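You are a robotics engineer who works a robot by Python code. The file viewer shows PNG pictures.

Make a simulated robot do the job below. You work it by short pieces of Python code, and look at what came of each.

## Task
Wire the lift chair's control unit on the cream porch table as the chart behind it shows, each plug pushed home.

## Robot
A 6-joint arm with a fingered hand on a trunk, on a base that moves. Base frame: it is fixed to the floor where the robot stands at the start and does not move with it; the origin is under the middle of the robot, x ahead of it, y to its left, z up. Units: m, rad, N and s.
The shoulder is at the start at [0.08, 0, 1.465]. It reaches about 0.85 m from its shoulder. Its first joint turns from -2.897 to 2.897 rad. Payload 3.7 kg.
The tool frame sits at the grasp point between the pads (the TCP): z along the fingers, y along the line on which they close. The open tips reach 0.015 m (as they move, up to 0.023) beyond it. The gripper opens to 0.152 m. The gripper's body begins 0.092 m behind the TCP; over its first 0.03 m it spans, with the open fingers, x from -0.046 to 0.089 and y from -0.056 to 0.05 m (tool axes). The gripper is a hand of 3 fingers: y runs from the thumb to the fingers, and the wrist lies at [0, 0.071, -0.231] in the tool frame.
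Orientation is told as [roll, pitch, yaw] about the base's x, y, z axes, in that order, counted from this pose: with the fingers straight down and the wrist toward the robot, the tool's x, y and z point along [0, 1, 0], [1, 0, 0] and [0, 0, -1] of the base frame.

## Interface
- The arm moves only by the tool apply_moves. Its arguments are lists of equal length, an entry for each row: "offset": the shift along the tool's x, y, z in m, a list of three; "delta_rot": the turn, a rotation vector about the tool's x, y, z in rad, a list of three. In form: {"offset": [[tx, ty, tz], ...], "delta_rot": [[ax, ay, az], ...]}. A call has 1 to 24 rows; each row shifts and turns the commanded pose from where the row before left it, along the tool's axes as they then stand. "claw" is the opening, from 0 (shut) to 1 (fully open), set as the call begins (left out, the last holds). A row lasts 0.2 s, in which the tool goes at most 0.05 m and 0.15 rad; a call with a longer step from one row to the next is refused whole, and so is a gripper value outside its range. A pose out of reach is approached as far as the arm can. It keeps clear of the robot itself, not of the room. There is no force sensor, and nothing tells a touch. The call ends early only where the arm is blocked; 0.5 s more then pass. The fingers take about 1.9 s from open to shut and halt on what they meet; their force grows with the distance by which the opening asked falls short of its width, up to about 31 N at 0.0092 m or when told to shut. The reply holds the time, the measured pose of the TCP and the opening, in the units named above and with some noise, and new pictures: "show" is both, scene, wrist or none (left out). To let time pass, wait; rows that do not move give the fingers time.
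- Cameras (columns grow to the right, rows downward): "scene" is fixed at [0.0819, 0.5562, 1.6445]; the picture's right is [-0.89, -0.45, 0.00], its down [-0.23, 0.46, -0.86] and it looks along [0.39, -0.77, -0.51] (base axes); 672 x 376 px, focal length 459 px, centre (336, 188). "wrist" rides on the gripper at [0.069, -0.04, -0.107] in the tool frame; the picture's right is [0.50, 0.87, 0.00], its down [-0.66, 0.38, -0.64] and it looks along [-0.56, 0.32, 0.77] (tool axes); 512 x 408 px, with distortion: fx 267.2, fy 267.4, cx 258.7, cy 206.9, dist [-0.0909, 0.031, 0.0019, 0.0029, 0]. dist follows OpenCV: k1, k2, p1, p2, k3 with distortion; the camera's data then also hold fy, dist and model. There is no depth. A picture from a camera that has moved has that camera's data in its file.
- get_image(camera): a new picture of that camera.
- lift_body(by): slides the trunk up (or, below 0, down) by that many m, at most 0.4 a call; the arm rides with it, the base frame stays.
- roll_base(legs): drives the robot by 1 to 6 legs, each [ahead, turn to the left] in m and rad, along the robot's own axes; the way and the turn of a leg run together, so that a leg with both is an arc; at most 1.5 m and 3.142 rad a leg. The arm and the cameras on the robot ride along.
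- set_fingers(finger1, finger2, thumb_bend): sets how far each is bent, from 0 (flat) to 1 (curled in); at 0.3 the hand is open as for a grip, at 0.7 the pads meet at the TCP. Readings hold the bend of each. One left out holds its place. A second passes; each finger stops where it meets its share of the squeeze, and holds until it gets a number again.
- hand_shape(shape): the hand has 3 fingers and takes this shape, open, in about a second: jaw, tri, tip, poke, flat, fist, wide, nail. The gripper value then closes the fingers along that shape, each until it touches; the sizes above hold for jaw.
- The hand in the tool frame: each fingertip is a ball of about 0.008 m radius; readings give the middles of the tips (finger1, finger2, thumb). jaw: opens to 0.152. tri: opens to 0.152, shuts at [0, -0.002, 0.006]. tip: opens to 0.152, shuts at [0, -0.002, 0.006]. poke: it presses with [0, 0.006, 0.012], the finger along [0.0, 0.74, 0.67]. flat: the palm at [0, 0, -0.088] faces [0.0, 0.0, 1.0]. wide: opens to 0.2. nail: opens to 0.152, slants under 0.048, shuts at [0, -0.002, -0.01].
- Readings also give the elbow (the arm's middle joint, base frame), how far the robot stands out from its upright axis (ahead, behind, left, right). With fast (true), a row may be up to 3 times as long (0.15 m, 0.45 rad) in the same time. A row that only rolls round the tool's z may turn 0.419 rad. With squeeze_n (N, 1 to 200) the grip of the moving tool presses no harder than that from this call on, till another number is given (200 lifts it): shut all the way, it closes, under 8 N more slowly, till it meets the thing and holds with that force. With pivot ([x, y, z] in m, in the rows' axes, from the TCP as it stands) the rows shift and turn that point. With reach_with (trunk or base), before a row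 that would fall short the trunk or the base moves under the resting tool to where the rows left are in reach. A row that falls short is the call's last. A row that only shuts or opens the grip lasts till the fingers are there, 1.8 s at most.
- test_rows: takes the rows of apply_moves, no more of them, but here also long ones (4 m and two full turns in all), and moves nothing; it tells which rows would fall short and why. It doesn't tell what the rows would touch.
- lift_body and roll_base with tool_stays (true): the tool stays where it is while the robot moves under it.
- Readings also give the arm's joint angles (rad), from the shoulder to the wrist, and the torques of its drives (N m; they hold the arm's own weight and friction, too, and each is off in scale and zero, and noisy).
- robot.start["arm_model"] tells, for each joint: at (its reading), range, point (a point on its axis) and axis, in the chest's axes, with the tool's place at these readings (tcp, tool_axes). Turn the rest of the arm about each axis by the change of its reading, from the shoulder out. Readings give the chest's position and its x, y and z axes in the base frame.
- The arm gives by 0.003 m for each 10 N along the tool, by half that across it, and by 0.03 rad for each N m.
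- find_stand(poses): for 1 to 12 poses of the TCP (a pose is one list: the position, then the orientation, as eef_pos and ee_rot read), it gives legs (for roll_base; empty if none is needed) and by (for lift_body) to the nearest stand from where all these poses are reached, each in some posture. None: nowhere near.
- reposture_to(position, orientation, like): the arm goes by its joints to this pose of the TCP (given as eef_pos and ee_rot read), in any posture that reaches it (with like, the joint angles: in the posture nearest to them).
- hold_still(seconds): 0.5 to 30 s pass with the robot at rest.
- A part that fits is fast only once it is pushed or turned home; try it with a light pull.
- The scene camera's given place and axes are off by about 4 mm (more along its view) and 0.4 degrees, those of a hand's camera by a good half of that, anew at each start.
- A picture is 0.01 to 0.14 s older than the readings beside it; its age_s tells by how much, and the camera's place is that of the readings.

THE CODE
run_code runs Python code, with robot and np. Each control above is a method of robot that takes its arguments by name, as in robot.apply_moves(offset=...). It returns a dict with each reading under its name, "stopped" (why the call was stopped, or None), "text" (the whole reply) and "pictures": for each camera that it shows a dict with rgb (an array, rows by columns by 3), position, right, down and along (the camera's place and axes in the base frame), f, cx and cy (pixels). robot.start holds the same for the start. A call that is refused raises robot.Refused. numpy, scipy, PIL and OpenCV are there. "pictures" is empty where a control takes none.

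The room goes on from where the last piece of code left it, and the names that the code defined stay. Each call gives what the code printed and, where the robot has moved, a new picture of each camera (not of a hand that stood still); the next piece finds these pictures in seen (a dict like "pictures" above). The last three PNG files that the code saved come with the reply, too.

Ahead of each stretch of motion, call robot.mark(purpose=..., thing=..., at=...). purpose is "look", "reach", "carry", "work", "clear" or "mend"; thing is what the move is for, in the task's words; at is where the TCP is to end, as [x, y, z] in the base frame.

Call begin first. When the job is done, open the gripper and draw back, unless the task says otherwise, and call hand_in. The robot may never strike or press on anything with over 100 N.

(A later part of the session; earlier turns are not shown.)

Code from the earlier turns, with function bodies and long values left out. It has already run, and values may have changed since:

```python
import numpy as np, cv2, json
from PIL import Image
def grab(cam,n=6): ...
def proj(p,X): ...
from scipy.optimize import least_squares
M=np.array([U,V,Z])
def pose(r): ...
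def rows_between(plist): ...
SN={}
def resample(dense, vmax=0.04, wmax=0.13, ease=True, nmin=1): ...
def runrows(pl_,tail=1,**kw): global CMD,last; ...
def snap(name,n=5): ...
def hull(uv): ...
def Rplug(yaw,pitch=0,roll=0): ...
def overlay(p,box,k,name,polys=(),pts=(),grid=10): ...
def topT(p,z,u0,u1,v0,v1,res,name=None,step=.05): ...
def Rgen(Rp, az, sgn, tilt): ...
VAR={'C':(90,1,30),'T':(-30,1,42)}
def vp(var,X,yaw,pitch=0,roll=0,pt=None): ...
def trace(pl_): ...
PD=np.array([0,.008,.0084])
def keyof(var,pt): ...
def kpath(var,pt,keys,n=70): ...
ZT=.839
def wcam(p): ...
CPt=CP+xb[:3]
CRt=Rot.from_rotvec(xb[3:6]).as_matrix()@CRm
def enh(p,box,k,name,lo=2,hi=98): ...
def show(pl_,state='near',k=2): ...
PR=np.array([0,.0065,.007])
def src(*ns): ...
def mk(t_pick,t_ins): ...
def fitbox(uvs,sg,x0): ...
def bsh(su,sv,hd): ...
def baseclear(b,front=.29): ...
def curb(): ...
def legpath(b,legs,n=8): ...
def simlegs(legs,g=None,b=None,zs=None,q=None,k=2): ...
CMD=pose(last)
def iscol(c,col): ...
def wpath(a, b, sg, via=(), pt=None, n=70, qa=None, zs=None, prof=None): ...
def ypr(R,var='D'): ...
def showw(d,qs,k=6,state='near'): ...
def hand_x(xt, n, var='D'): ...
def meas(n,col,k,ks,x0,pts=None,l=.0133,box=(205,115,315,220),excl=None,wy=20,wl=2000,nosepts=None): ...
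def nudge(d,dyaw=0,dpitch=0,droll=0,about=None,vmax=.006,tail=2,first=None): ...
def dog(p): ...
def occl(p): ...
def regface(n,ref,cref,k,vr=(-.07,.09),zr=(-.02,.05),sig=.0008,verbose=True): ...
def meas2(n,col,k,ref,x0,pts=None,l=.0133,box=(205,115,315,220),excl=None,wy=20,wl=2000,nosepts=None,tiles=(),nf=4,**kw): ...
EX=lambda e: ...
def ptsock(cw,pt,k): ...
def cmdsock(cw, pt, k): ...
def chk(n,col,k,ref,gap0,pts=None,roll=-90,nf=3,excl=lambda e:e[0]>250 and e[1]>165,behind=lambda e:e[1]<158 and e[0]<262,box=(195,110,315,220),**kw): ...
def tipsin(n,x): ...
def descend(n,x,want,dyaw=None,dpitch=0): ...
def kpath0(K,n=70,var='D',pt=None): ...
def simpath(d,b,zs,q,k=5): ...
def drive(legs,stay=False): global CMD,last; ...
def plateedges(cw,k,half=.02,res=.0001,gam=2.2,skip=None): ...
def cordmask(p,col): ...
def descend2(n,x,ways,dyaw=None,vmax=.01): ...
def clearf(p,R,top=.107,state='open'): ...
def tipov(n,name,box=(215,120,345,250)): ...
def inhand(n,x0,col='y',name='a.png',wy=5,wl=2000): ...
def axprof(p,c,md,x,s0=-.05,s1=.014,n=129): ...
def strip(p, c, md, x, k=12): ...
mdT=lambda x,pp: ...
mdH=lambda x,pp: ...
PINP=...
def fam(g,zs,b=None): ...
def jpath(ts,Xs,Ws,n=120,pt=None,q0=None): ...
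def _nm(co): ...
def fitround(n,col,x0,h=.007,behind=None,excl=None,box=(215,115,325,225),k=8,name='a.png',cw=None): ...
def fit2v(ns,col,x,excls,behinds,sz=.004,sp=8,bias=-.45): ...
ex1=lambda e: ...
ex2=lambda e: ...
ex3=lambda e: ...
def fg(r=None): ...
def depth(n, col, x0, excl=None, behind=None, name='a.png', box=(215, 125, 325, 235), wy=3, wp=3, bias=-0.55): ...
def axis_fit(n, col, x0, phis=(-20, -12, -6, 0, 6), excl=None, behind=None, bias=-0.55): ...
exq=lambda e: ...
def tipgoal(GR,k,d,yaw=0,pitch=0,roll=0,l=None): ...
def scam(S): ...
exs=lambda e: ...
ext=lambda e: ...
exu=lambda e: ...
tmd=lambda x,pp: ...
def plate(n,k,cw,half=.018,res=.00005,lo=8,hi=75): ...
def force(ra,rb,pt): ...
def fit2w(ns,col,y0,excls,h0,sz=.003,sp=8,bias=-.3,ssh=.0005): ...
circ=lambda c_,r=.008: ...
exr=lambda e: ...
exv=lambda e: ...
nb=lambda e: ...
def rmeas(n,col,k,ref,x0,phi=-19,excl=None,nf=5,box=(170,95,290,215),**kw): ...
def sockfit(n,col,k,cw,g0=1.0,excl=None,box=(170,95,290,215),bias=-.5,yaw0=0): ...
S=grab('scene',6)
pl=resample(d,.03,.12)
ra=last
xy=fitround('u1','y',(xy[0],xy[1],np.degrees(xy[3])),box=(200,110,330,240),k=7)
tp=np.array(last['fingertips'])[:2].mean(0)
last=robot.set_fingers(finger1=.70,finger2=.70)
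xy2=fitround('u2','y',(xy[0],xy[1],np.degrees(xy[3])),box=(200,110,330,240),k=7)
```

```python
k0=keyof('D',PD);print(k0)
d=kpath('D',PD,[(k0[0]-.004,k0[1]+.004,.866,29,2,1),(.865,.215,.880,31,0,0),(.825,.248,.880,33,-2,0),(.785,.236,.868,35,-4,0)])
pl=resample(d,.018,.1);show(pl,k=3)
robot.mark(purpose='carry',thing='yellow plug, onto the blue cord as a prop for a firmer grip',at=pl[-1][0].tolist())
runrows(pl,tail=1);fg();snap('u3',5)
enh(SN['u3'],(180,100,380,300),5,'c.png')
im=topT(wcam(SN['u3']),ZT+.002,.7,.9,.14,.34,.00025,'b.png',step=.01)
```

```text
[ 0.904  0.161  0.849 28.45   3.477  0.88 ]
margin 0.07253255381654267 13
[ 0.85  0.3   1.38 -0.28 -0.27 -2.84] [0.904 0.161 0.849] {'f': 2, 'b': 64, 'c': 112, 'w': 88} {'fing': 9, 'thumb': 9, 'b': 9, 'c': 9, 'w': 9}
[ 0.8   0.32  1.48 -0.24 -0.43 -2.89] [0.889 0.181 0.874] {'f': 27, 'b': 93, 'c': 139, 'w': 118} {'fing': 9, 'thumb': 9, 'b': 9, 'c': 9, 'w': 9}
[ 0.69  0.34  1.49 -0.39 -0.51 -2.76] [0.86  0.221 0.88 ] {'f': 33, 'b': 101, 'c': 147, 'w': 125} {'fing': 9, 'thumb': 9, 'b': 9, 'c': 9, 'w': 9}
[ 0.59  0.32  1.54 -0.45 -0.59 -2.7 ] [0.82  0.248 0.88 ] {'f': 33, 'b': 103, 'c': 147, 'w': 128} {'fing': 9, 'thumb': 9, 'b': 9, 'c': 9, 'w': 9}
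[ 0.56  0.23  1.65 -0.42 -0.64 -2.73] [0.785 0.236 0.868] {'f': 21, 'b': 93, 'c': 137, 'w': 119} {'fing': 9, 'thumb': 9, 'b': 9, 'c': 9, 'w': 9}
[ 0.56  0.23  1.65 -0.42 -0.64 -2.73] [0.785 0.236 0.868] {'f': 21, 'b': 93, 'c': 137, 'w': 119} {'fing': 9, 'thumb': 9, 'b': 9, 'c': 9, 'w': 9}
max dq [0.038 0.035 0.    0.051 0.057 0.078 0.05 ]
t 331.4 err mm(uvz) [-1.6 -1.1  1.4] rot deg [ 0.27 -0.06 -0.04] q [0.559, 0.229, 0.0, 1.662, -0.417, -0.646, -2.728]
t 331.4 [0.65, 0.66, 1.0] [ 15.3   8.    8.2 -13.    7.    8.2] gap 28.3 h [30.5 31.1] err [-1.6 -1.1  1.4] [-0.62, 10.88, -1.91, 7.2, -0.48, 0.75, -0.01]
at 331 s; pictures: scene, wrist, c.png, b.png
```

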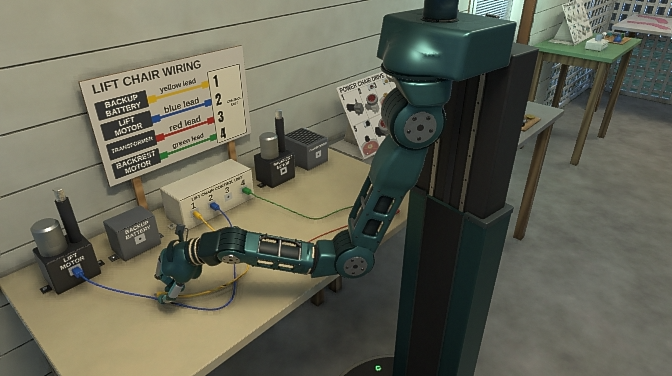

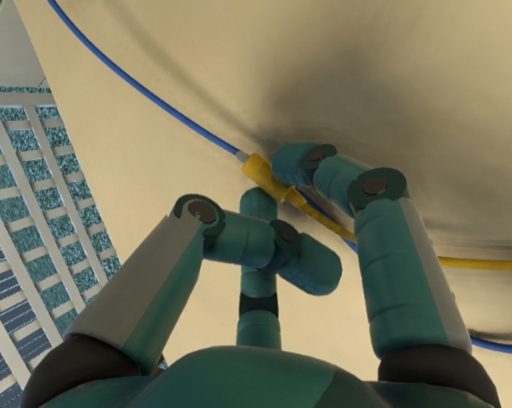

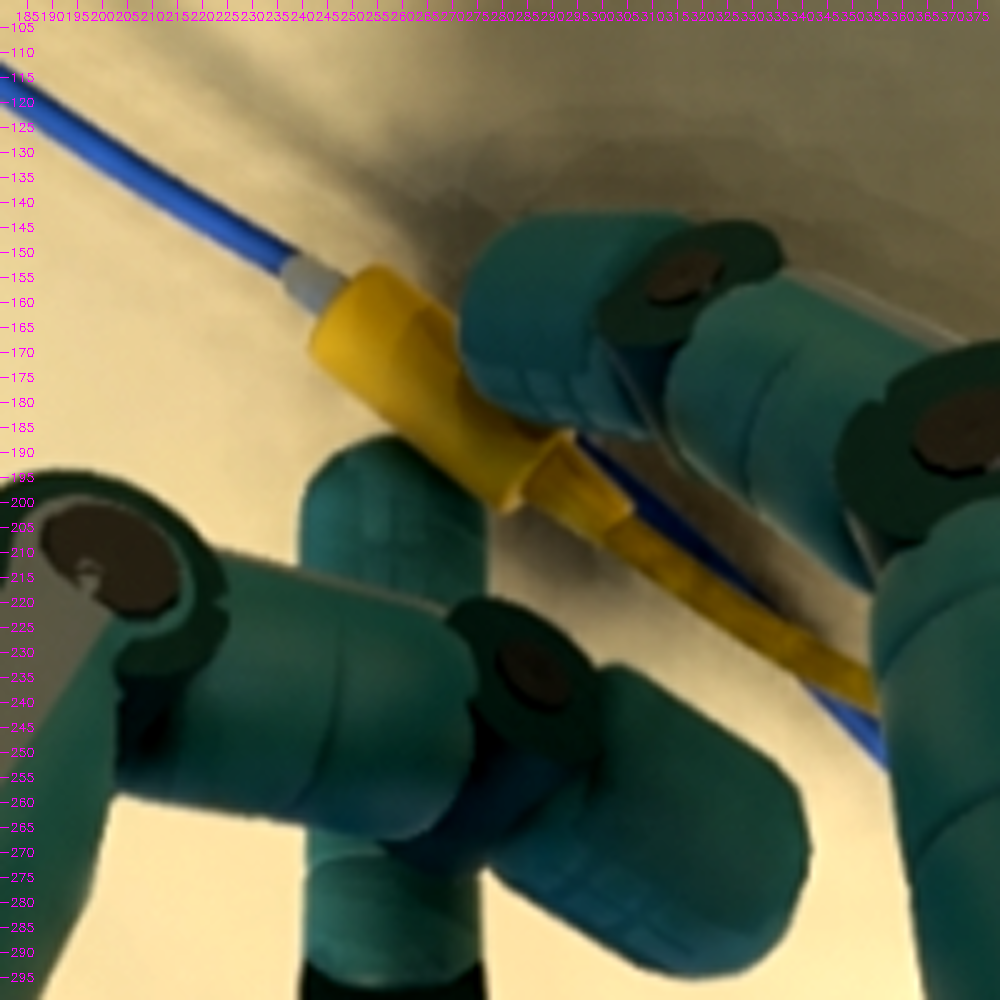

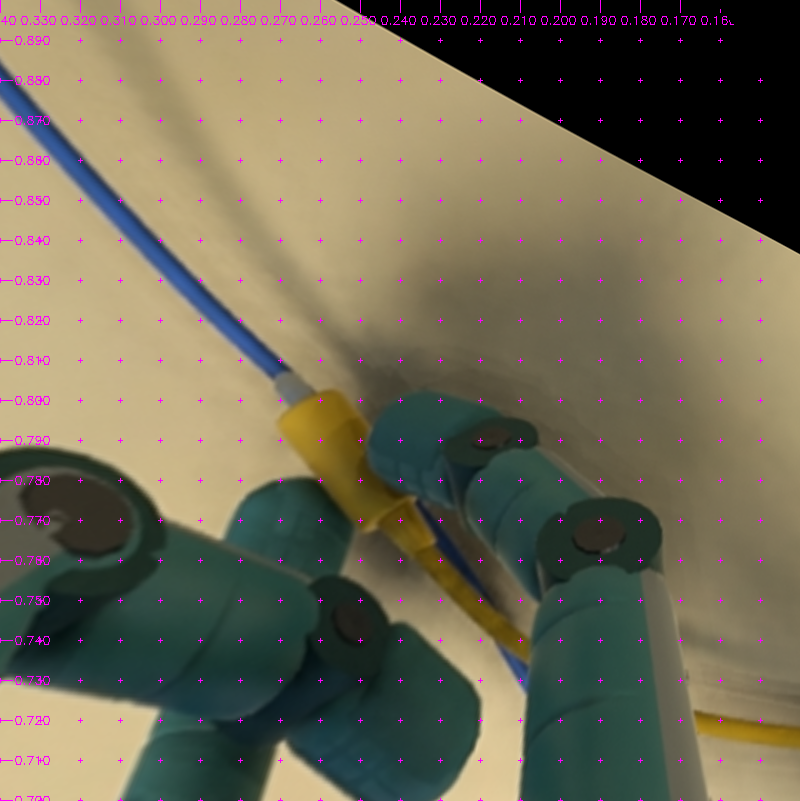

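```python
S2=grab('scene',6)
im=topT(scam(S2),ZT+.004,.55,1.05,-.15,.45,.0006,'a.png')
def cpts(p,col,box):
    im=p['rgb'].astype(float);m=(im[...,2]-im[...,0]>18)&(im[...,2]-im[...,1]>10) if col=='b' else None
    x0,y0,x1,y1=box;P=[]
    w=np.clip(im[...,2]-im[...,1]-3,0,None)*cv2.dilate(m.astype(np.uint8),np.ones((3,3)))
    for xx in range(x0,x1,3):
        cw=w[y0:y1,xx]
        if cw.sum()>25: P.append((xx,y0+(cw*np.arange(len(cw))).sum()/cw.sum()))
    return np.array(P)
obs=[(wcam(SN['u3']),cpts(SN['u3'],'b',(55,0,235,160))),(wcam(SN['u3']),cpts(SN['u3'],'b',(305,188,326,222))),(wcam(SN['u3']),cpts(SN['u3'],'b',(349,240,355,256))),
     (wcam(SN['u0']),cpts(SN['u0'],'b',(88,190,126,256))),(wcam(SN['u0']),cpts(SN['u0'],'b',(190,298,234,340))),(wcam(SN['u2']),cpts(SN['u2'],'b',(180,318,205,348))),
     (scam(S),cpts(S,'b',(95,278,205,315)))]
print([len(o[1]) for o in obs])
from scipy.interpolate import CubicSpline
us=np.array([.70,.75,.80,.85,.90,.95]);uu=np.linspace(.69,.96,400)
def cur(y): return np.c_[uu,CubicSpline(us,y[:6])(uu),ZT+CubicSpline(us,y[6:12])(uu)]
def f(y):
    C_=cur(y)@M;r=[]
    for i,(c_,P_) in enumerate(obs):
        uv=proj(c_,C_)+(y[12:14] if i==6 else 0);D=np.linalg.norm(P_[:,None]-uv[None],axis=2);j=np.clip(D.argmin(1),1,398);t_=uv[j+1]-uv[j-1];t_/=np.linalg.norm(t_,axis=1)[:,None]
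        r.append((P_-uv[j])[:,0]*t_[:,1]-(P_-uv[j])[:,1]*t_[:,0])
    return np.r_[np.concatenate(r),y[12:14]*3,(y[6]-.002)*3000,np.diff(y[6:12],3)*150,np.diff(y[:6],3)*100]
o=least_squares(f,np.r_[.195,.218,.243,.275,.31,.34,.002,.003,.008,.02,.035,.047,0,0],loss='soft_l1',x_scale='jac');yb=o.x;print(np.round(yb,4),o.cost)
Bc=cur(yb)
for i in range(0,260,15): print(np.round(Bc[i]-[0,0,ZT],4),round(np.degrees(np.arctan2(*(Bc[i+1]-Bc[i])[[1,0]])),1))
```

```text
[60, 7, 2, 13, 15, 9, 5]
[ 0.213  0.219  0.253  0.292  0.325  0.348  0.002  0.001  0.018  0.033  0.042  0.047 -0.023  0.117] 20.649322925664922
[0.69  0.217 0.007] -26.7
[0.7   0.213 0.002] -16.2
[ 0.71   0.211 -0.001] -5.4
[ 0.721  0.211 -0.003] 4.6
[ 0.731  0.212 -0.003] 13.3
[ 0.741  0.215 -0.002] 20.5
[0.751 0.22  0.001] 26.2
[0.761 0.225 0.004] 30.6
[0.771 0.232 0.007] 33.9
[0.781 0.239 0.011] 36.2
[0.791 0.246 0.015] 37.7
[0.802 0.254 0.019] 38.5
[0.812 0.262 0.022] 38.8
[0.822 0.271 0.026] 38.8
[0.832 0.279 0.028] 38.4
[0.842 0.286 0.031] 37.6
[0.852 0.294 0.033] 36.4
[0.863 0.301 0.035] 35.0
at 331 s; pictures: a.png
```

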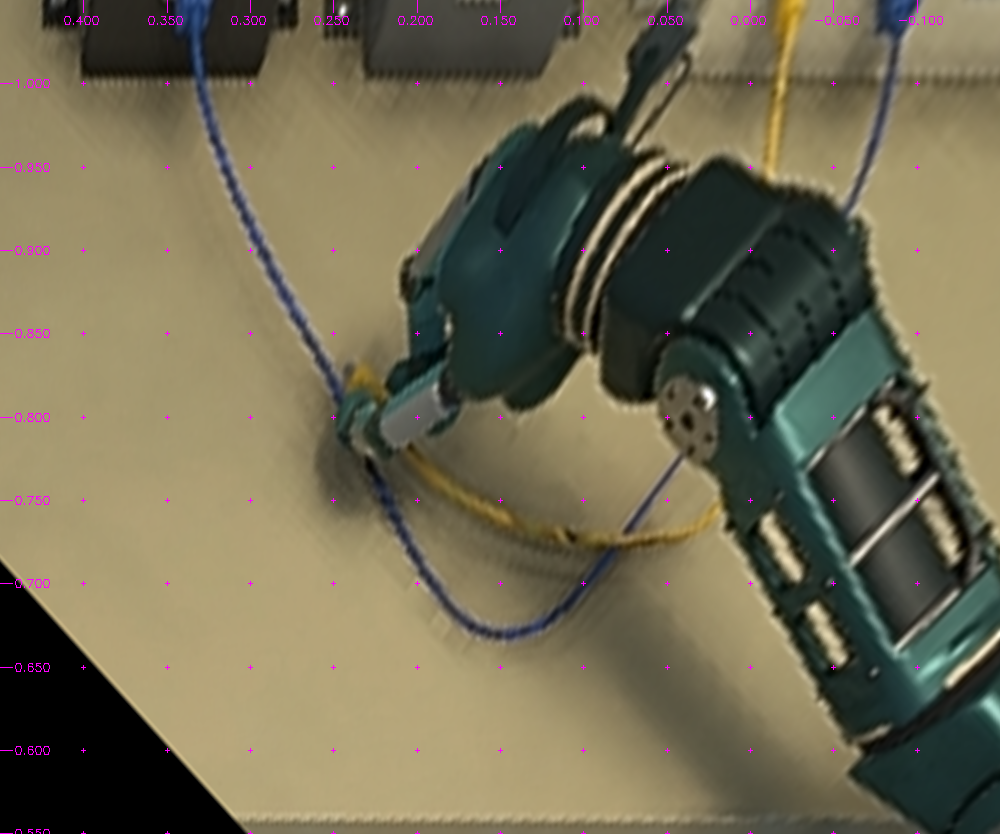

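```python
for n,p in SN.items():
    r=p.get('r')
    if not r or 'fingertips' not in r: continue
    pp,R=pose(r);tp_=np.array(r['fingertips']);h=[((pp+R@t_)[2]-ZT)*1e3 for t_ in tp_]
    if min(h)<13.5: print(n,r['t'],'ypr',ypr(R),'h',np.round(h,1),r['bend'],np.round(tp_[:2].ravel()*1e3,1),np.round(M@pp,3))
print(VAR)
```

```text
b2 14.1 ypr [-90.2 -67.7  -0.3] h [11.5 12.2 59.4] [0.6, 0.6, 1.0] [ 23.1  13.6   6.6 -23.2  13.9   5.8] [ 0.773 -0.238  0.849]
b3 15.2 ypr [-89.7 -68.1   0.3] h [ 9.3  9.2 64. ] [0.63, 0.64, 1.0] [ 14.5   8.3  11.3 -14.    8.3  11.4] [ 0.773 -0.239  0.854]
c2 20.9 ypr [-179.1  -68.     0.8] h [11.2 11.3 67.3] [0.64, 0.64, 0.99] [ 11.9   7.   12.2 -12.8   6.9  12.1] [ 0.867 -0.382  0.857]
d1 27.1 ypr [ 90.2 -68.3   0.3] h [12.3 12.3 59.6] [0.6, 0.6, 0.99] [ 24.   14.6   6.4 -23.3  13.7   5.9] [ 0.752 -0.491  0.85 ]
e3 41.8 ypr [-33.8 -11.3 -36.4] h [10.5 61.9 15.6] [0.61, 1.0, 0.9] [ 18.9  10.6  12.   18.2 -11.2 -48.1] [ 0.784 -0.495  0.851]
f2 51.4 ypr [-74.7  -0.1  -0.1] h [11.7 11.2 36.3] [0.62, 0.62, 1.0] [ 19.7  10.6   6.4 -19.9  11.9   5.9] [ 0.776 -0.507  0.862]
f3 52.1 ypr [-74.7  -0.1  -0.1] h [10.4 10.3 35. ] [0.63, 0.63, 1.0] [ 19.7  10.6   6.4 -20.6  11.3   5.9] [ 0.776 -0.515  0.861]
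f4 53.2 ypr [-74.8  -0.1  -0.2] h [10.5 11.2 35.6] [0.65, 0.65, 1.0] [ 14.4   8.3   8.8 -13.9   8.    8. ] [ 0.775 -0.515  0.862]
h2 87.7 ypr [-14.1  16.    0. ] h [12.  13.  23.4] [0.64, 0.64, 1.0] [ 16.7  10.2   6.8 -17.4   9.9   5.6] [ 0.931 -0.161  0.863]
h3 88.8 ypr [-14.1  16.   -0. ] h [13.5 12.6 23.4] [0.66, 0.65, 1.0] [ 12.    7.3   8.4 -13.6   7.6   9.4] [ 0.931 -0.161  0.863]
k1 163.2 ypr [84.   4.1 -0. ] h [12.2 12.7 35.3] [0.62, 0.62, 0.99] [ 20.4  11.3   6.9 -19.9  12.1   5.5] [0.693 0.11  0.864]
k2 164.8 ypr [84.1  4.1  0. ] h [13.3 13.5 34.5] [0.66, 0.66, 1.0] [ 12.4   7.4   7.9 -12.8   6.9   8. ] [0.692 0.11  0.863]
m1 189.2 ypr [83.6  9.  -0. ] h [11.7 11.5 30.7] [0.62, 0.62, 1.0] [ 20.4  12.1   6.  -20.2  11.4   7. ] [0.648 0.114 0.864]
n3 222.4 ypr [71.8  1.1 -0.2] h [14.  11.  36.6] [0.64, 0.63, 1.0] [ 18.3   9.6   5.  -18.7  10.8   7.7] [ 0.79  -0.227  0.863]
n4 223.8 ypr [71.7  1.  -0. ] h [12.3 10.6 36.2] [0.63, 0.63, 1.0] [ 18.9  10.2   6.1 -18.7  10.8   7.7] [ 0.787 -0.23   0.862]
n5 225.5 ypr [71.6  1.  -0. ] h [11.6 11.3 35.3] [0.66, 0.65, 1.0] [ 11.1   5.3   9.7 -13.5   8.2   7.7] [ 0.788 -0.231  0.862]
o1 238.0 ypr [61.5  0.  -0.3] h [11.7 11.8 36.9] [0.63, 0.63, 1.0] [ 19.2  11.2   6.5 -20.6  11.4   5.9] [0.946 0.157 0.863]
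o2 238.9 ypr [61.3  0.2 -0.4] h [11.9 12.  37. ] [0.65, 0.65, 1.0] [ 13.9   8.6   8.5 -14.4   8.6   8.1] [0.946 0.157 0.863]
o4 241.3 ypr [61.3  0.  -0.2] h [11.7 11.1 38. ] [0.65, 0.64, 1.0] [ 12.1   6.8  11.2 -13.    7.9  11. ] [0.945 0.154 0.864]
o5 242.9 ypr [61.3  0.  -0.3] h [10.9 10.7 36. ] [0.65, 0.65, 0.99] [ 12.9   7.8   9.  -13.9   6.9   9.7] [0.945 0.155 0.862]
p3 261.1 ypr [-88.2 -13.    0.1] h [12.4 12.6 46. ] [0.63, 0.63, 1.0] [ 18.9  11.3   5.9 -18.   10.9   6. ] [ 0.833 -0.251  0.862]
p5 264.3 ypr [-88.2 -13.    0.2] h [10.5 11.2 43.4] [0.64, 0.63, 1.0] [ 18.2   9.4   6.3 -19.3  10.4   5.3] [ 0.835 -0.251  0.859]
p6 266.3 ypr [-88.2 -13.    0.2] h [12.5 12.4 45. ] [0.64, 0.66, 1.0] [ 17.    9.8   5.3 -12.6   7.2   6.7] [ 0.834 -0.252  0.86 ]
p7 267.2 ypr [-88.2 -13.    0.2] h [11.2 14.9 46.2] [0.64, 0.69, 1.0] [16.6 10.2  7.  -8.8  5.4  5.2] [ 0.835 -0.252  0.861]
q4 279.8 ypr [-9.1 -2.   0.2] h [12.1 13.8 40.8] [0.63, 0.63, 1.0] [ 19.6  11.7   7.2 -18.   10.7   6. ] [0.981 0.007 0.864]
q5 282.0 ypr [-9.1 -2.   0.3] h [11.7 11.  36.2] [0.66, 0.66, 1.0] [ 13.5   7.9   5.8 -13.6   7.5   7.1] [0.979 0.008 0.86 ]
u1 326.4 ypr [28.2  3.  -0.2] h [11.5 10.7 32.3] [0.63, 0.63, 1.0] [ 18.3  10.7   5.3 -17.8  11.2   5.8] [0.905 0.159 0.862]
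u2 328.5 ypr [28.7  3.3  0.9] h [11.6 11.1 31.5] [0.65, 0.66, 1.0] [ 15.2   7.5   7.  -13.2   7.1   8.6] [0.903 0.159 0.861]
{'C': (90, 1, 30), 'T': (-30, 1, 42), 'D': (90, -1, 38), 'E': (90, -1, 52)}
at 331 s; pictures: none, as the robot has not moved
```

```python
b_=curb();zs=last['chest position'][2]
for X,ys in(((.745,.215),(35,40,55,70,80)),((.70,.195),(40,80,90)),((.672,.14),(90,100))):
  for y_ in ys:
    for pit in(-3,):
        g=vp('D',(*X,ZT+.012),y_,pit,0,pt=PR);print(X,y_,pit,fam(g,zs))
enh(S,(80,250,260,330),6,'a.png')
```

```text
(0.745, 0.215) 35 -3 ['L+ 0.25 [0.51 0.09 1.75 2.61 0.62 0.53]', 'R- 0.39 [ 0.51  0.09  1.75 -0.53 -0.62 -2.61]']
(0.745, 0.215) 40 -3 ['L+ 0.03 [0.56 0.08 1.76 2.83 0.56 0.31]', 'R- 0.17 [ 0.56  0.08  1.76 -0.31 -0.56 -2.83]']
(0.745, 0.215) 55 -3 ['R+ 0.15 [ 0.71  0.09  1.76 -2.71  0.59 -0.43]', 'L- 0.29 [ 0.71  0.09  1.76  0.43 -0.59  2.71]']
(0.745, 0.215) 70 -3 ['R+ 0.14 [ 0.84  0.15  1.68 -2.23  0.82 -0.91]', 'L- 0.77 [ 0.84  0.15  1.68  0.91 -0.82  2.23]']
(0.745, 0.215) 80 -3 ['R+-0.04 [ 0.91  0.22  1.59 -2.06  1.   -1.1 ]', 'L- 0.96 [ 0.91  0.22  1.59  1.08 -1.    2.05]']
(0.7, 0.195) 40 -3 ['L+ 0.15 [ 0.48 -0.04  1.91  2.71  0.61  0.42]', 'R- 0.28 [ 0.48 -0.04  1.91 -0.43 -0.61 -2.72]']
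(0.7, 0.195) 80 -3 ['R+-0.05 [ 0.89  0.07  1.78 -2.09  1.01 -1.04]', 'L- 0.79 [ 0.89  0.07  1.78  1.05 -1.01  2.1 ]']
(0.7, 0.195) 90 -3 ['R+-0.24 [ 0.95  0.15  1.68 -1.97  1.2  -1.17]', 'L- 0.81 [ 0.95  0.15  1.68  1.17 -1.2   1.97]']
(0.672, 0.14) 90 -3 ['R+-0.36 [ 1.07  0.01  1.85 -1.94  1.32 -1.19]', 'L- 0.69 [ 1.07  0.01  1.85  1.21 -1.32  1.96]']
(0.672, 0.14) 100 -3 ['R+-0.53 [ 1.09  0.1   1.74 -1.87  1.49 -1.27]', 'L- 0.51 [ 1.09  0.1   1.74  1.28 -1.49  1.87]']
at 331 s; pictures: a.png
```

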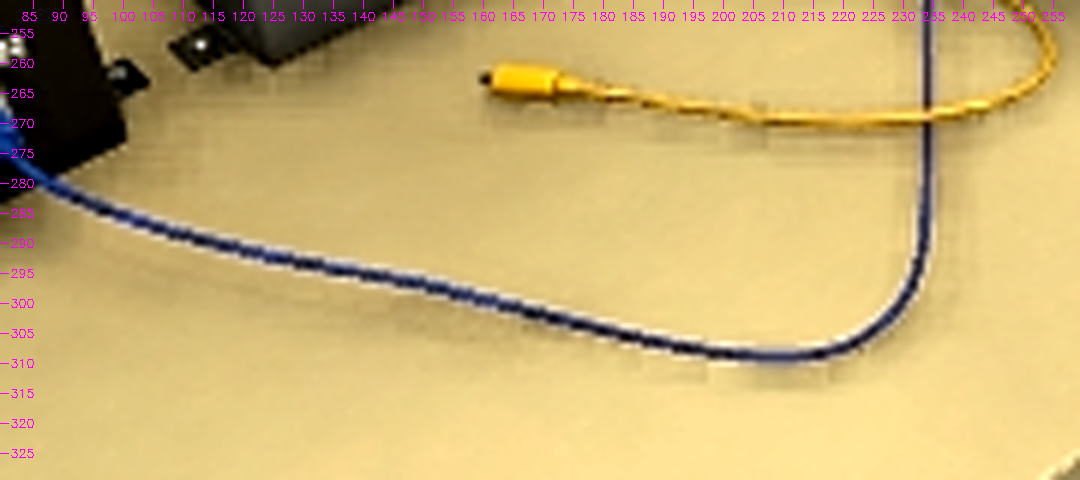

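```python
for X in((.765,.228),):
  for ro in(-20,-10,0,12,20):
    for pit in(-9,0,9,15):
        o=[]
        for y_ in range(30,85,5):
            g=vp('D',(*X,ZT+.012),y_,pit,ro,pt=PR);f_=[s for s in fam(g,zs) if s[0]=='R']
            o.append(f'{y_}:'+('/'.join(s[1:7] for s in f_) if f_ else '  --  '))
        print(ro,pit,' '.join(o))
```

```text
-20 -9 30:- 0.32 35:- 0.19 40:- 0.03 45:  --   50:  --   55:+-0.24 60:+-0.04 65:+ 0.15 70:+ 0.20 75:+ 0.13 80:+ 0.05
-20 0 30:- 0.58 35:- 0.45 40:- 0.29 45:- 0.06 50:  --   55:+-0.18 60:+ 0.15 65:+ 0.41 70:+ 0.36 75:+ 0.25 80:+ 0.14
-20 9 30:- 0.95 35:- 0.88 40:- 0.79 45:- 0.62 50:- 0.19 55:+ 0.06 60:+ 0.71 65:+ 0.59 70:+ 0.46 75:+ 0.32 80:+ 0.18
-20 15 30:- 1.03 35:- 0.95 40:- 0.89 45:- 0.84 50:- 0.76 55:+ 0.21 60:+ 0.75 65:+ 0.60 70:+ 0.45 75:+ 0.31 80:+ 0.17
-10 -9 30:- 0.37 35:- 0.22 40:- 0.05 45:--0.13 50:+-0.27 55:+-0.08 60:+ 0.10 65:+ 0.20 70:+ 0.13 75:+ 0.06 80:+-0.02
-10 0 30:- 0.61 35:- 0.46 40:- 0.25 45:--0.02 50:+-0.26 55:+ 0.05 60:+ 0.32 65:+ 0.37 70:+ 0.27 75:+ 0.17 80:+ 0.06
-10 9 30:- 0.99 35:- 0.91 40:- 0.75 45:- 0.39 50:+-0.21 55:+ 0.50 60:+ 0.62 65:+ 0.48 70:+ 0.35 75:+ 0.22 80:+ 0.10
-10 15 30:- 0.94 35:- 0.88 40:- 0.84 45:- 0.81 50:+ 0.15 55:+ 0.79 60:+ 0.64 65:+ 0.49 70:+ 0.35 75:+ 0.21 80:+ 0.08
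0 -9 30:- 0.42 35:- 0.26 40:- 0.08 45:--0.11 50:+-0.11 55:+ 0.07 60:+ 0.20 65:+ 0.14 70:+ 0.08 75:+ 0.00 80:+-0.07
0 0 30:- 0.65 35:- 0.46 40:- 0.20 45:--0.10 50:+-0.01 55:+ 0.26 60:+ 0.38 65:+ 0.29 70:+ 0.19 75:+ 0.10 80:+-0.00
0 9 30:- 0.92 35:- 0.88 40:- 0.63 45:--0.03 50:+ 0.36 55:+ 0.64 60:+ 0.51 65:+ 0.39 70:+ 0.26 75:+ 0.14 80:+ 0.02
0 15 30:- 0.87 35:- 0.83 40:- 0.81 45:- 0.62 50:+ 0.83 55:+ 0.68 60:+ 0.53 65:+ 0.39 70:+ 0.25 75:+ 0.12 80:+ 0.00
12 -9 30:- 0.49 35:- 0.30 40:- 0.10 45:+-0.11/--0.09 50:+ 0.08 55:+ 0.22 60:+ 0.16 65:+ 0.10 70:+ 0.03 75:+-0.04 80:+-0.12
12 0 30:- 0.70 35:- 0.44 40:- 0.12 45:+-0.00 50:+ 0.27 55:+ 0.40 60:+ 0.31 65:+ 0.22 70:+ 0.12 75:+ 0.03 80:+-0.07
12 9 30:- 0.86 35:- 0.85 40:- 0.23 45:+ 0.39 50:+ 0.65 55:+ 0.53 60:+ 0.40 65:+ 0.28 70:+ 0.16 75:+ 0.05 80:+-0.06
12 15 30:- 0.81 35:- 0.80 40:- 0.46 45:+ 0.83 50:+ 0.69 55:+ 0.54 60:+ 0.40 65:+ 0.27 70:+ 0.14 75:+ 0.02 80:+-0.09
20 -9 30:- 0.53 35:- 0.32 40:+-0.17/- 0.12 45:+ 0.03/--0.09 50:+ 0.20 55:+ 0.21 60:+ 0.15 65:+ 0.08 70:+ 0.01 75:+-0.07 80:+-0.14
20 0 30:- 0.71 35:- 0.40 40:+-0.11/- 0.05 45:+ 0.21 50:+ 0.45 55:+ 0.37 60:+ 0.27 65:+ 0.18 70:+ 0.08 75:+-0.01 80:+-0.10
20 9 30:- 0.83 35:- 0.78 40:+ 0.19 45:+ 0.72 50:+ 0.59 55:+ 0.46 60:+ 0.34 65:+ 0.22 70:+ 0.10 75:+-0.01 80:+-0.11
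20 15 30:- 0.79 35:- 0.70 40:+ 0.87 45:+ 0.74 50:+ 0.59 55:+ 0.46 60:+ 0.32 65:+ 0.20 70:+ 0.08 75:+-0.04 80:+-0.15
at 331 s; pictures: none, as the robot has not moved
```

```python
g=vp('D',(.768,.233,ZT+.029),68,3,0,pt=PD)
d,qs=wpath(CMD,g,+1,via=[(.777,.235,.876)]);showw(d,qs,k=7)
pl=resample(d,.02,.07);print(len(pl));m_,qq=trace(pl);print(m_,np.abs(np.diff(qs,axis=0)).max(0))
o_,ro_=rows_between(pl);print(robot.test_rows(offset=o_,delta_rot=ro_)['text'][:600])
```

```text
margin 0.24
[ 0.56  0.23  1.65 -0.42 -0.64 -2.73] [0.785 0.236 0.868] [35. -4. -0.] {'f': 21, 'b': 93, 'c': 137, 'w': 119}
[ 0.55  0.17  1.66 -0.59 -0.5  -2.55] [0.783 0.236 0.871] [34.6  2.6  0.7] {'f': 24, 'b': 88, 'c': 135, 'w': 112}
[ 0.55  0.12  1.65 -0.76 -0.37 -2.38] [0.782 0.236 0.873] [35.8  8.4  1.1] {'f': 25, 'b': 82, 'c': 132, 'w': 104}
[ 0.57  0.08  1.64 -0.94 -0.23 -2.2 ] [0.78  0.235 0.875] [38.4 13.   1.2] {'f': 26, 'b': 77, 'c': 129, 'w': 94}
[ 0.61  0.06  1.63 -1.11 -0.09 -2.03] [0.778 0.235 0.876] [42.2 16.2  0.9] {'f': 26, 'b': 73, 'c': 126, 'w': 82}
[ 0.66  0.05  1.61 -1.28  0.05 -1.85] [0.777 0.235 0.876] [46.7 17.9  0.4] {'f': 26, 'b': 71, 'c': 125, 'w': 75}
[ 0.71  0.05  1.61 -1.45  0.19 -1.67] [0.775 0.235 0.876] [51.6 18.1 -0.2] {'f': 26, 'b': 70, 'c': 125, 'w': 74}
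[ 0.77  0.06  1.61 -1.63  0.32 -1.5 ] [0.773 0.234 0.875] [56.6 16.5 -0.7] {'f': 25, 'b': 71, 'c': 127, 'w': 79}
[ 0.81  0.09  1.62 -1.8   0.46 -1.32] [0.771 0.234 0.873] [61.3 13.3 -1. ] {'f': 24, 'b': 74, 'c': 129, 'w': 90}
[ 0.84  0.14  1.62 -1.97  0.6  -1.15] [0.77  0.233 0.871] [65.4  8.4 -0.7] {'f': 23, 'b': 79, 'c': 131, 'w': 102}
[ 0.84  0.19  1.62 -2.12  0.72 -0.99] [0.768 0.233 0.868] [68.  3.  0.] {'f': 21, 'b': 85, 'c': 132, 'w': 108}
17
0.2415864847892708 [0.008 0.01  0.    0.003 0.025 0.02  0.025]
every row is in reach
fingertips at the last pose, as now bent (base frame): [[0.813, 0.014, 0.869], [0.791, 0.032, 0.869], [0.771, -0.016, 0.891]]
at 331 s; pictures: scene, wrist
```

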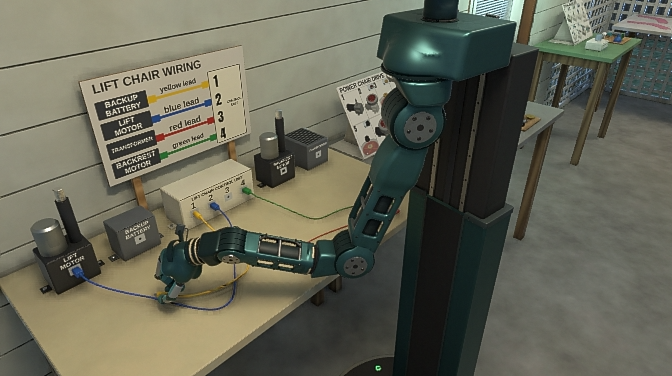

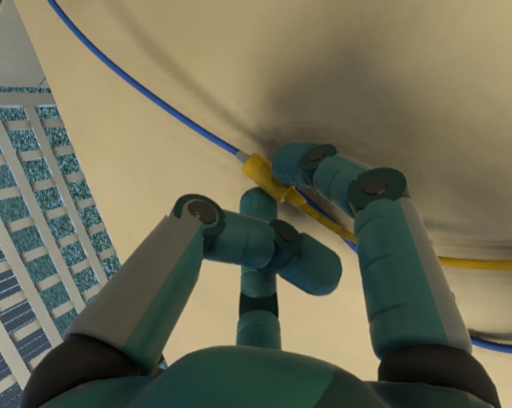

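```python
robot.mark(purpose='carry',thing='yellow plug, onto the blue cord as a prop for a firmer grip',at=pl[-1][0].tolist())
runrows(pl,tail=1);fg();snap('u4',5)
enh(SN['u4'],(180,100,380,300),5,'c.png')
im=topT(wcam(SN['u4']),ZT+.002,.67,.87,.13,.33,.00025,'b.png',step=.02)
S3=grab('scene',6);im=topT(scam(S3),ZT+.004,.55,1.05,-.15,.45,.0006,'a.png')
```

```text
t 335.2 err mm(uvz) [-0.8 -1.1 -0.9] rot deg [-0.28  0.02 -0.13] q [0.843, 0.183, 0.0, 1.628, -2.128, 0.719, -0.988]
t 335.2 [0.65, 0.66, 1.0] [ 13.7   7.8   7.4 -11.5   7.2   9. ] gap 25.3 h [29.  28.2] err [-0.8 -1.1 -0.9] [-0.69, 10.12, -1.84, 7.57, 0.28, -0.68, 0.04]
at 335 s; pictures: scene, wrist, c.png, b.png, a.png
```

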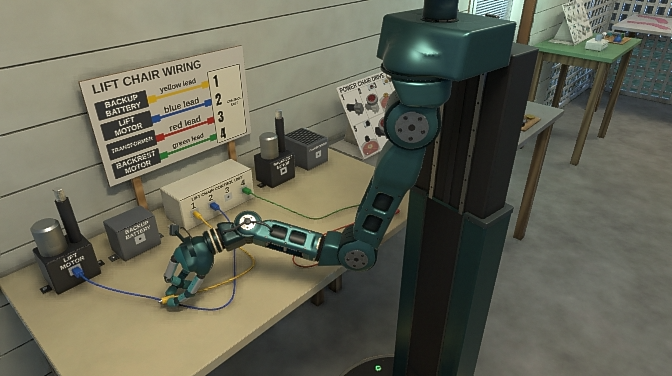

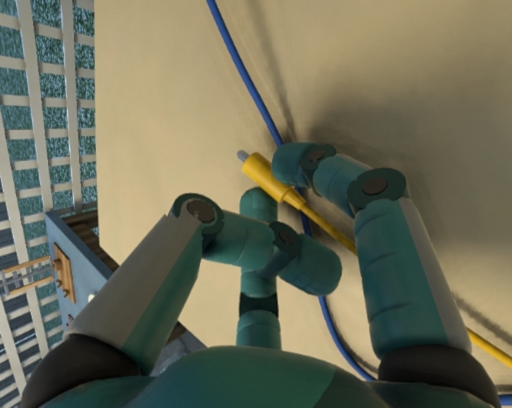

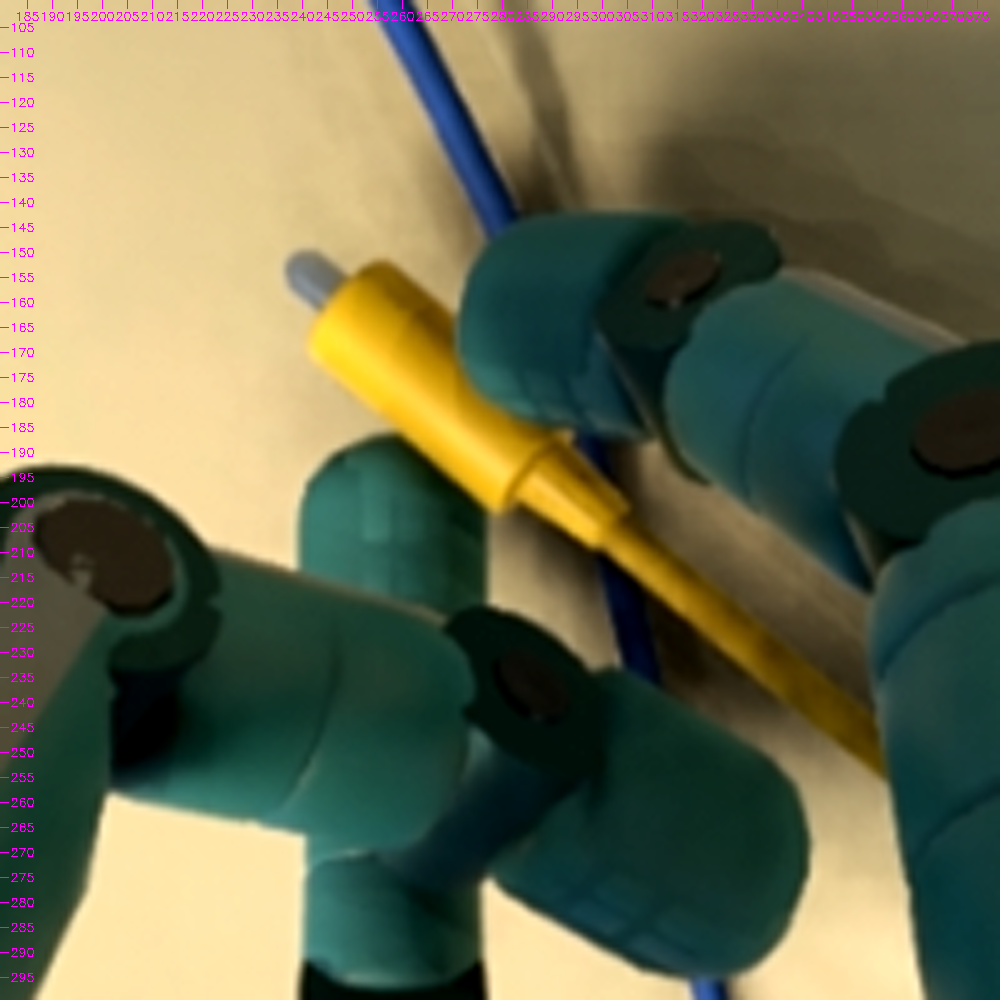

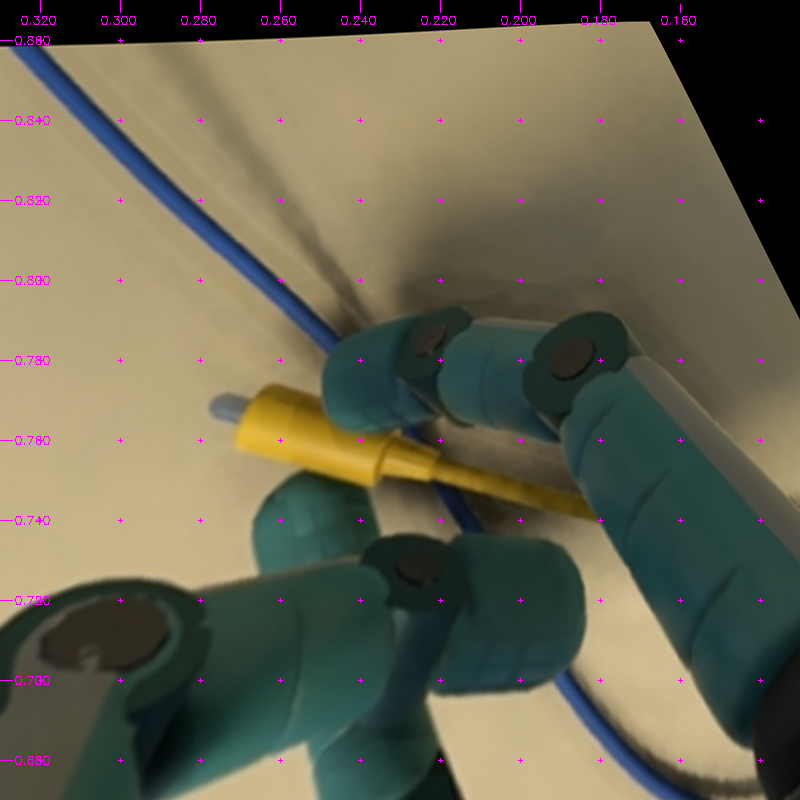

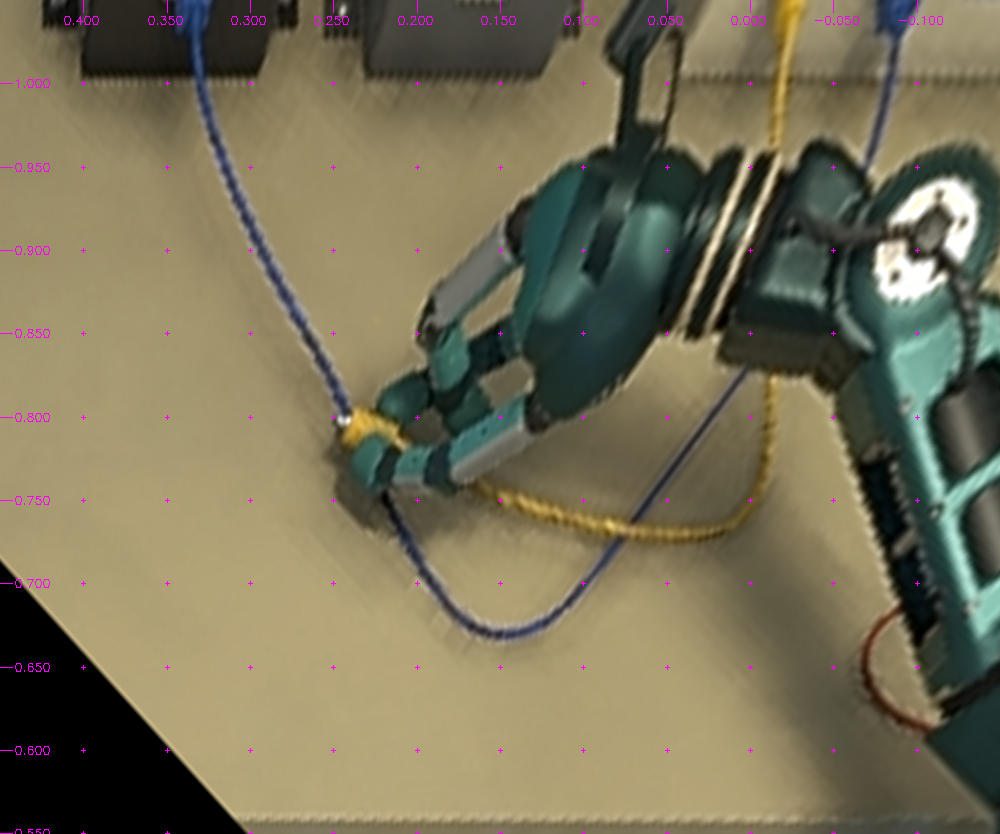

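```python
def cpts2(p,box,rows=True,thr=18):
    im=p['rgb'].astype(float);m=(im[...,2]-im[...,0]>thr)&(im[...,2]-im[...,1]>thr*.6)
    w=np.clip(im[...,2]-im[...,1]-3,0,None)*cv2.dilate(m.astype(np.uint8),np.ones((3,3)))
    x0,y0,x1,y1=box;P=[]
    for yy in range(y0,y1,3):
        cw=w[yy,x0:x1]
        if cw.sum()>20:
            k_=np.where(cw>cw.max()*.2)[0];cw=np.minimum(cw,cw.max()*.35);P.append((x0+(cw*np.arange(len(cw))).sum()/cw.sum(),yy))
    return np.array(P)
def spts(p,box):
    im=p['rgb'].astype(float);w=im[...,0]+im[...,1]*.3-im[...,2]*.6;x0,y0,x1,y1=box;P=[]
    for xx in range(x0,x1,3):
        c_=w[y0:y1,xx];j=c_.argmin();s=slice(max(j-4,0),j+5);ww=np.clip(np.median(c_)-c_[s]-25,0,None);P.append((xx,y0+(ww*np.arange(len(c_))[s]).sum()/ww.sum()))
    return np.array(P)
w4=wcam(SN['u4'])
obs=obs[:6]+[(scam(S),spts(S,(100,282,200,315))),(w4,cpts2(SN['u4'],(200,0,290,140))),(w4,cpts2(SN['u4'],(296,216,315,234),thr=10)),(w4,cpts2(SN['u4'],(315,298,345,335)))]
print([len(o[1]) for o in obs])
us=np.array([.70,.74,.78,.83,.89,.95])
o=least_squares(f,np.r_[.192,.214,.238,.275,.32,.348,.002,.003,.008,.025,.04,.047,0,0],loss='soft_l1',x_scale='jac');yb=o.x;print(np.round(yb,4),o.cost)
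Bc=cur(yb)
for i in range(15,220,15): print(np.round((Bc[i]-[0,0,ZT])*1e3,1),round(np.degrees(np.arctan2(*(Bc[i+1]-Bc[i])[[1,0]])),1))
overlay(SN['u4'],(200,60,400,360),3,'b.png',[],list(proj(w4,Bc[::4]@M)))
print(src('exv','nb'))
x0=np.r_[.018,0,-.004,np.radians([3,-3]),0]
ex2=lambda e:(e[0]>268 and e[1]<190 and e[1]>158)or(e[1]>184 and e[0]<277) or e[0]+e[1]>478
o_,c_,md_,E_=axis_fit('u4','y',x0,phis=(-40,-35,-30,-25),excl=ex2,behind=lambda e:False,bias=-.3)
overlay(SN['u4'],(220,130,320,230),9,'a.png',[hull(proj(c_,md_(o_[-35]))),hull(proj(c_,md_(o_[-35],PINP)))],list(E_))
```

```text
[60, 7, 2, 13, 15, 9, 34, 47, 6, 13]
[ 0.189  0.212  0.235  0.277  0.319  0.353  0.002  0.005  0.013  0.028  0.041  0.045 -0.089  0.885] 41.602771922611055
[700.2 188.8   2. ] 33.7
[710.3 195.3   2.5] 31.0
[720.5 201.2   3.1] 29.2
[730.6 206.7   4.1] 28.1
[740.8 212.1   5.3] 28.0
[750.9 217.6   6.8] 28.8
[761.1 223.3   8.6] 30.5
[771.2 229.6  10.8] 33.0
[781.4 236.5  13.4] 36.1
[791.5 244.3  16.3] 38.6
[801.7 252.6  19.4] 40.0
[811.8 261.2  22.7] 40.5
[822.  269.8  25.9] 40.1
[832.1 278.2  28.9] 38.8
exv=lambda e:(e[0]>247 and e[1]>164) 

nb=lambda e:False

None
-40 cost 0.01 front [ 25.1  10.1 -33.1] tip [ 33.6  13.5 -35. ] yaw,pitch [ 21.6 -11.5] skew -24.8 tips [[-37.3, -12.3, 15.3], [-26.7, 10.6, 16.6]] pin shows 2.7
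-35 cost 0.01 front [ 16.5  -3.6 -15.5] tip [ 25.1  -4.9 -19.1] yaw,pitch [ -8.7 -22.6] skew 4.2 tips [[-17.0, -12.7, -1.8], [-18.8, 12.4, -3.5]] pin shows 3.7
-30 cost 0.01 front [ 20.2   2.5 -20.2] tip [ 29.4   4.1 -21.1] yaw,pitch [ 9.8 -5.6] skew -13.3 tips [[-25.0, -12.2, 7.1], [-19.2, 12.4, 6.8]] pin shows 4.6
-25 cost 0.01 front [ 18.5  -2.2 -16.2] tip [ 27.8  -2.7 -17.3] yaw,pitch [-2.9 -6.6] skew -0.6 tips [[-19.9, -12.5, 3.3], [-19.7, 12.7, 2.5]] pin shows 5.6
at 335 s; pictures: b.png, a.png
```

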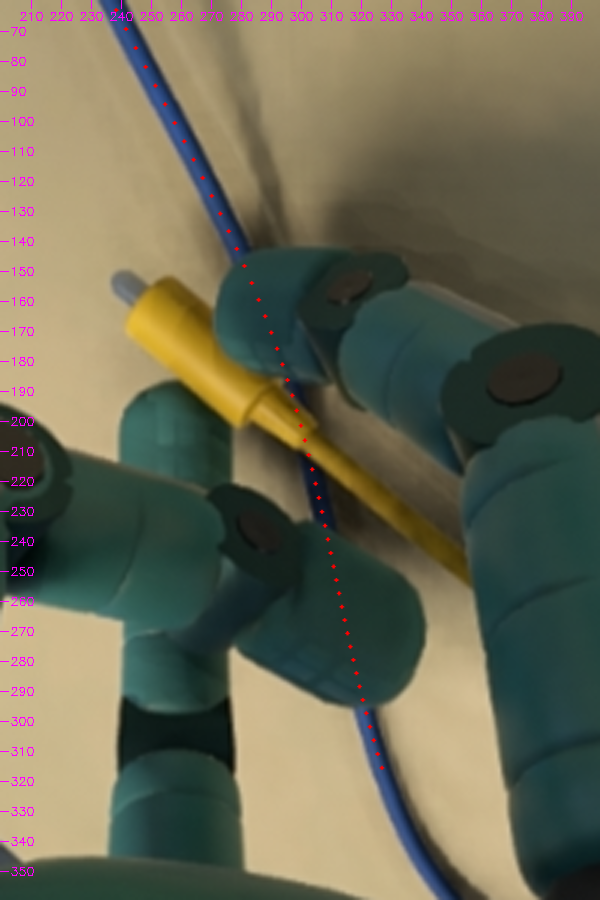

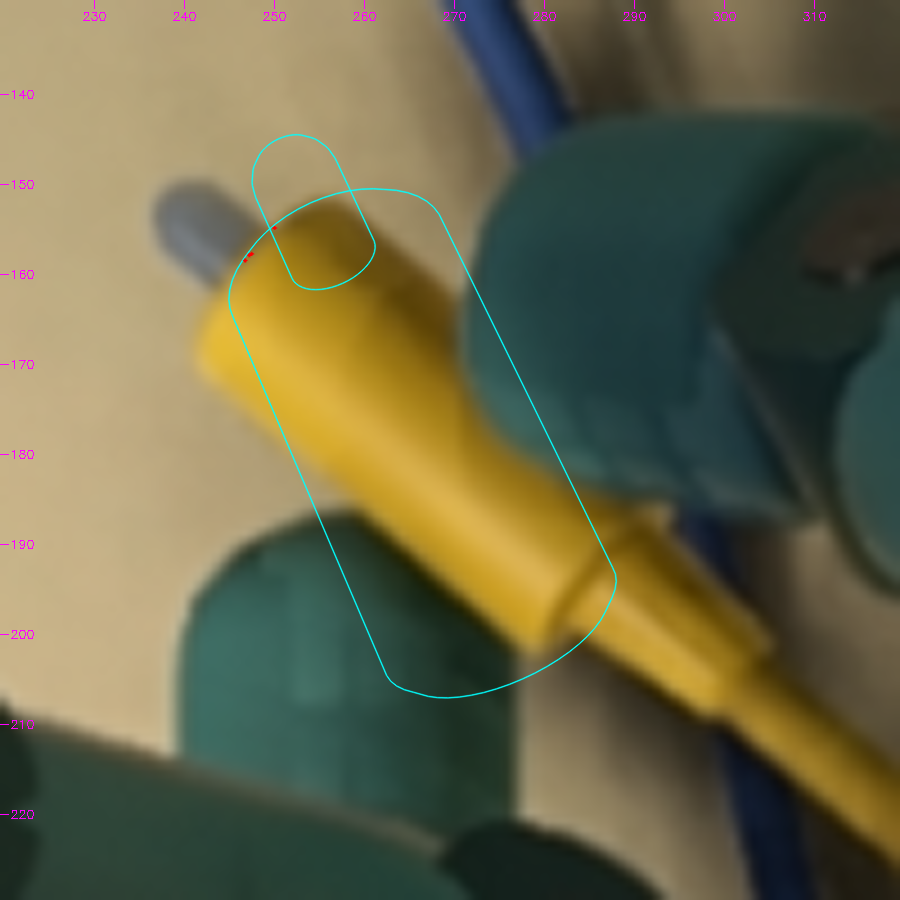

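```python
def inhand(n,x,pitch=0):
    c=wcam(SN[n]);Rt=np.array([c['right'],c['down'],c['along']]).T@CRt.T;pt=c['position']-Rt@CPt;G=Rgen(np.eye(3),*VAR['D'])
    X=G@Rt.T@(M.T@x[:3]-pt);a=G@Rt.T@M.T@Rplug(x[3],pitch)[:,0];return np.r_[X,np.arctan2(a[1],a[0]),np.arcsin(a[2]),0]
x0=inhand('u2',xy2);print(x0[:3]*1e3,np.degrees(x0[3:5]))
o_,c_,md_,E_=axis_fit('u4','y',x0,phis=(-34,-30,-26,-22),excl=ex2,behind=lambda e:False,bias=0)
overlay(SN['u4'],(220,130,320,230),9,'a.png',[hull(proj(c_,md_(o_[-26]))),hull(proj(c_,md_(o_[-26],PINP)))],list(E_))
Image.fromarray(strip(SN['u4'],c_,md_,o_[-26],14)).save('b.png');Image.fromarray(strip(SN['u2'],c_,md_,x0,14)).save('c.png')
```

```text
[ 17.819   1.376 -15.884] [ 3.488 -3.475]
-34 cost 2.37 front [ 19.6   2.6 -19.1] tip [ 28.7   4.2 -20.7] yaw,pitch [ 10.1 -10. ] skew -13.5 tips [[-24.8, -12.3, 4.2], [-18.9, 12.2, 4.3]] pin shows 3.9
-30 cost 2.12 front [ 19.4   2.  -17.9] tip [ 28.6   3.4 -18.9] yaw,pitch [ 8.6 -6.2] skew -12.1 tips [[-23.7, -12.4, 4.7], [-18.5, 12.3, 4.4]] pin shows 4.6
-26 cost 2.25 front [ 19.2   1.4 -16.6] tip [ 28.5   2.5 -17. ] yaw,pitch [ 7.  -2.4] skew -10.4 tips [[-22.7, -12.4, 5.1], [-18.1, 12.4, 4.4]] pin shows 5.4
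-22 cost 2.71 front [ 19.    0.7 -15.4] tip [ 28.3   1.6 -15.2] yaw,pitch [5.3 1.4] skew -8.5 tips [[-21.7, -12.5, 5.3], [-17.9, 12.5, 4.3]] pin shows 6.1
sin tilt 0.354
sin tilt 0.336
at 335 s; pictures: a.png, b.png, c.png
```

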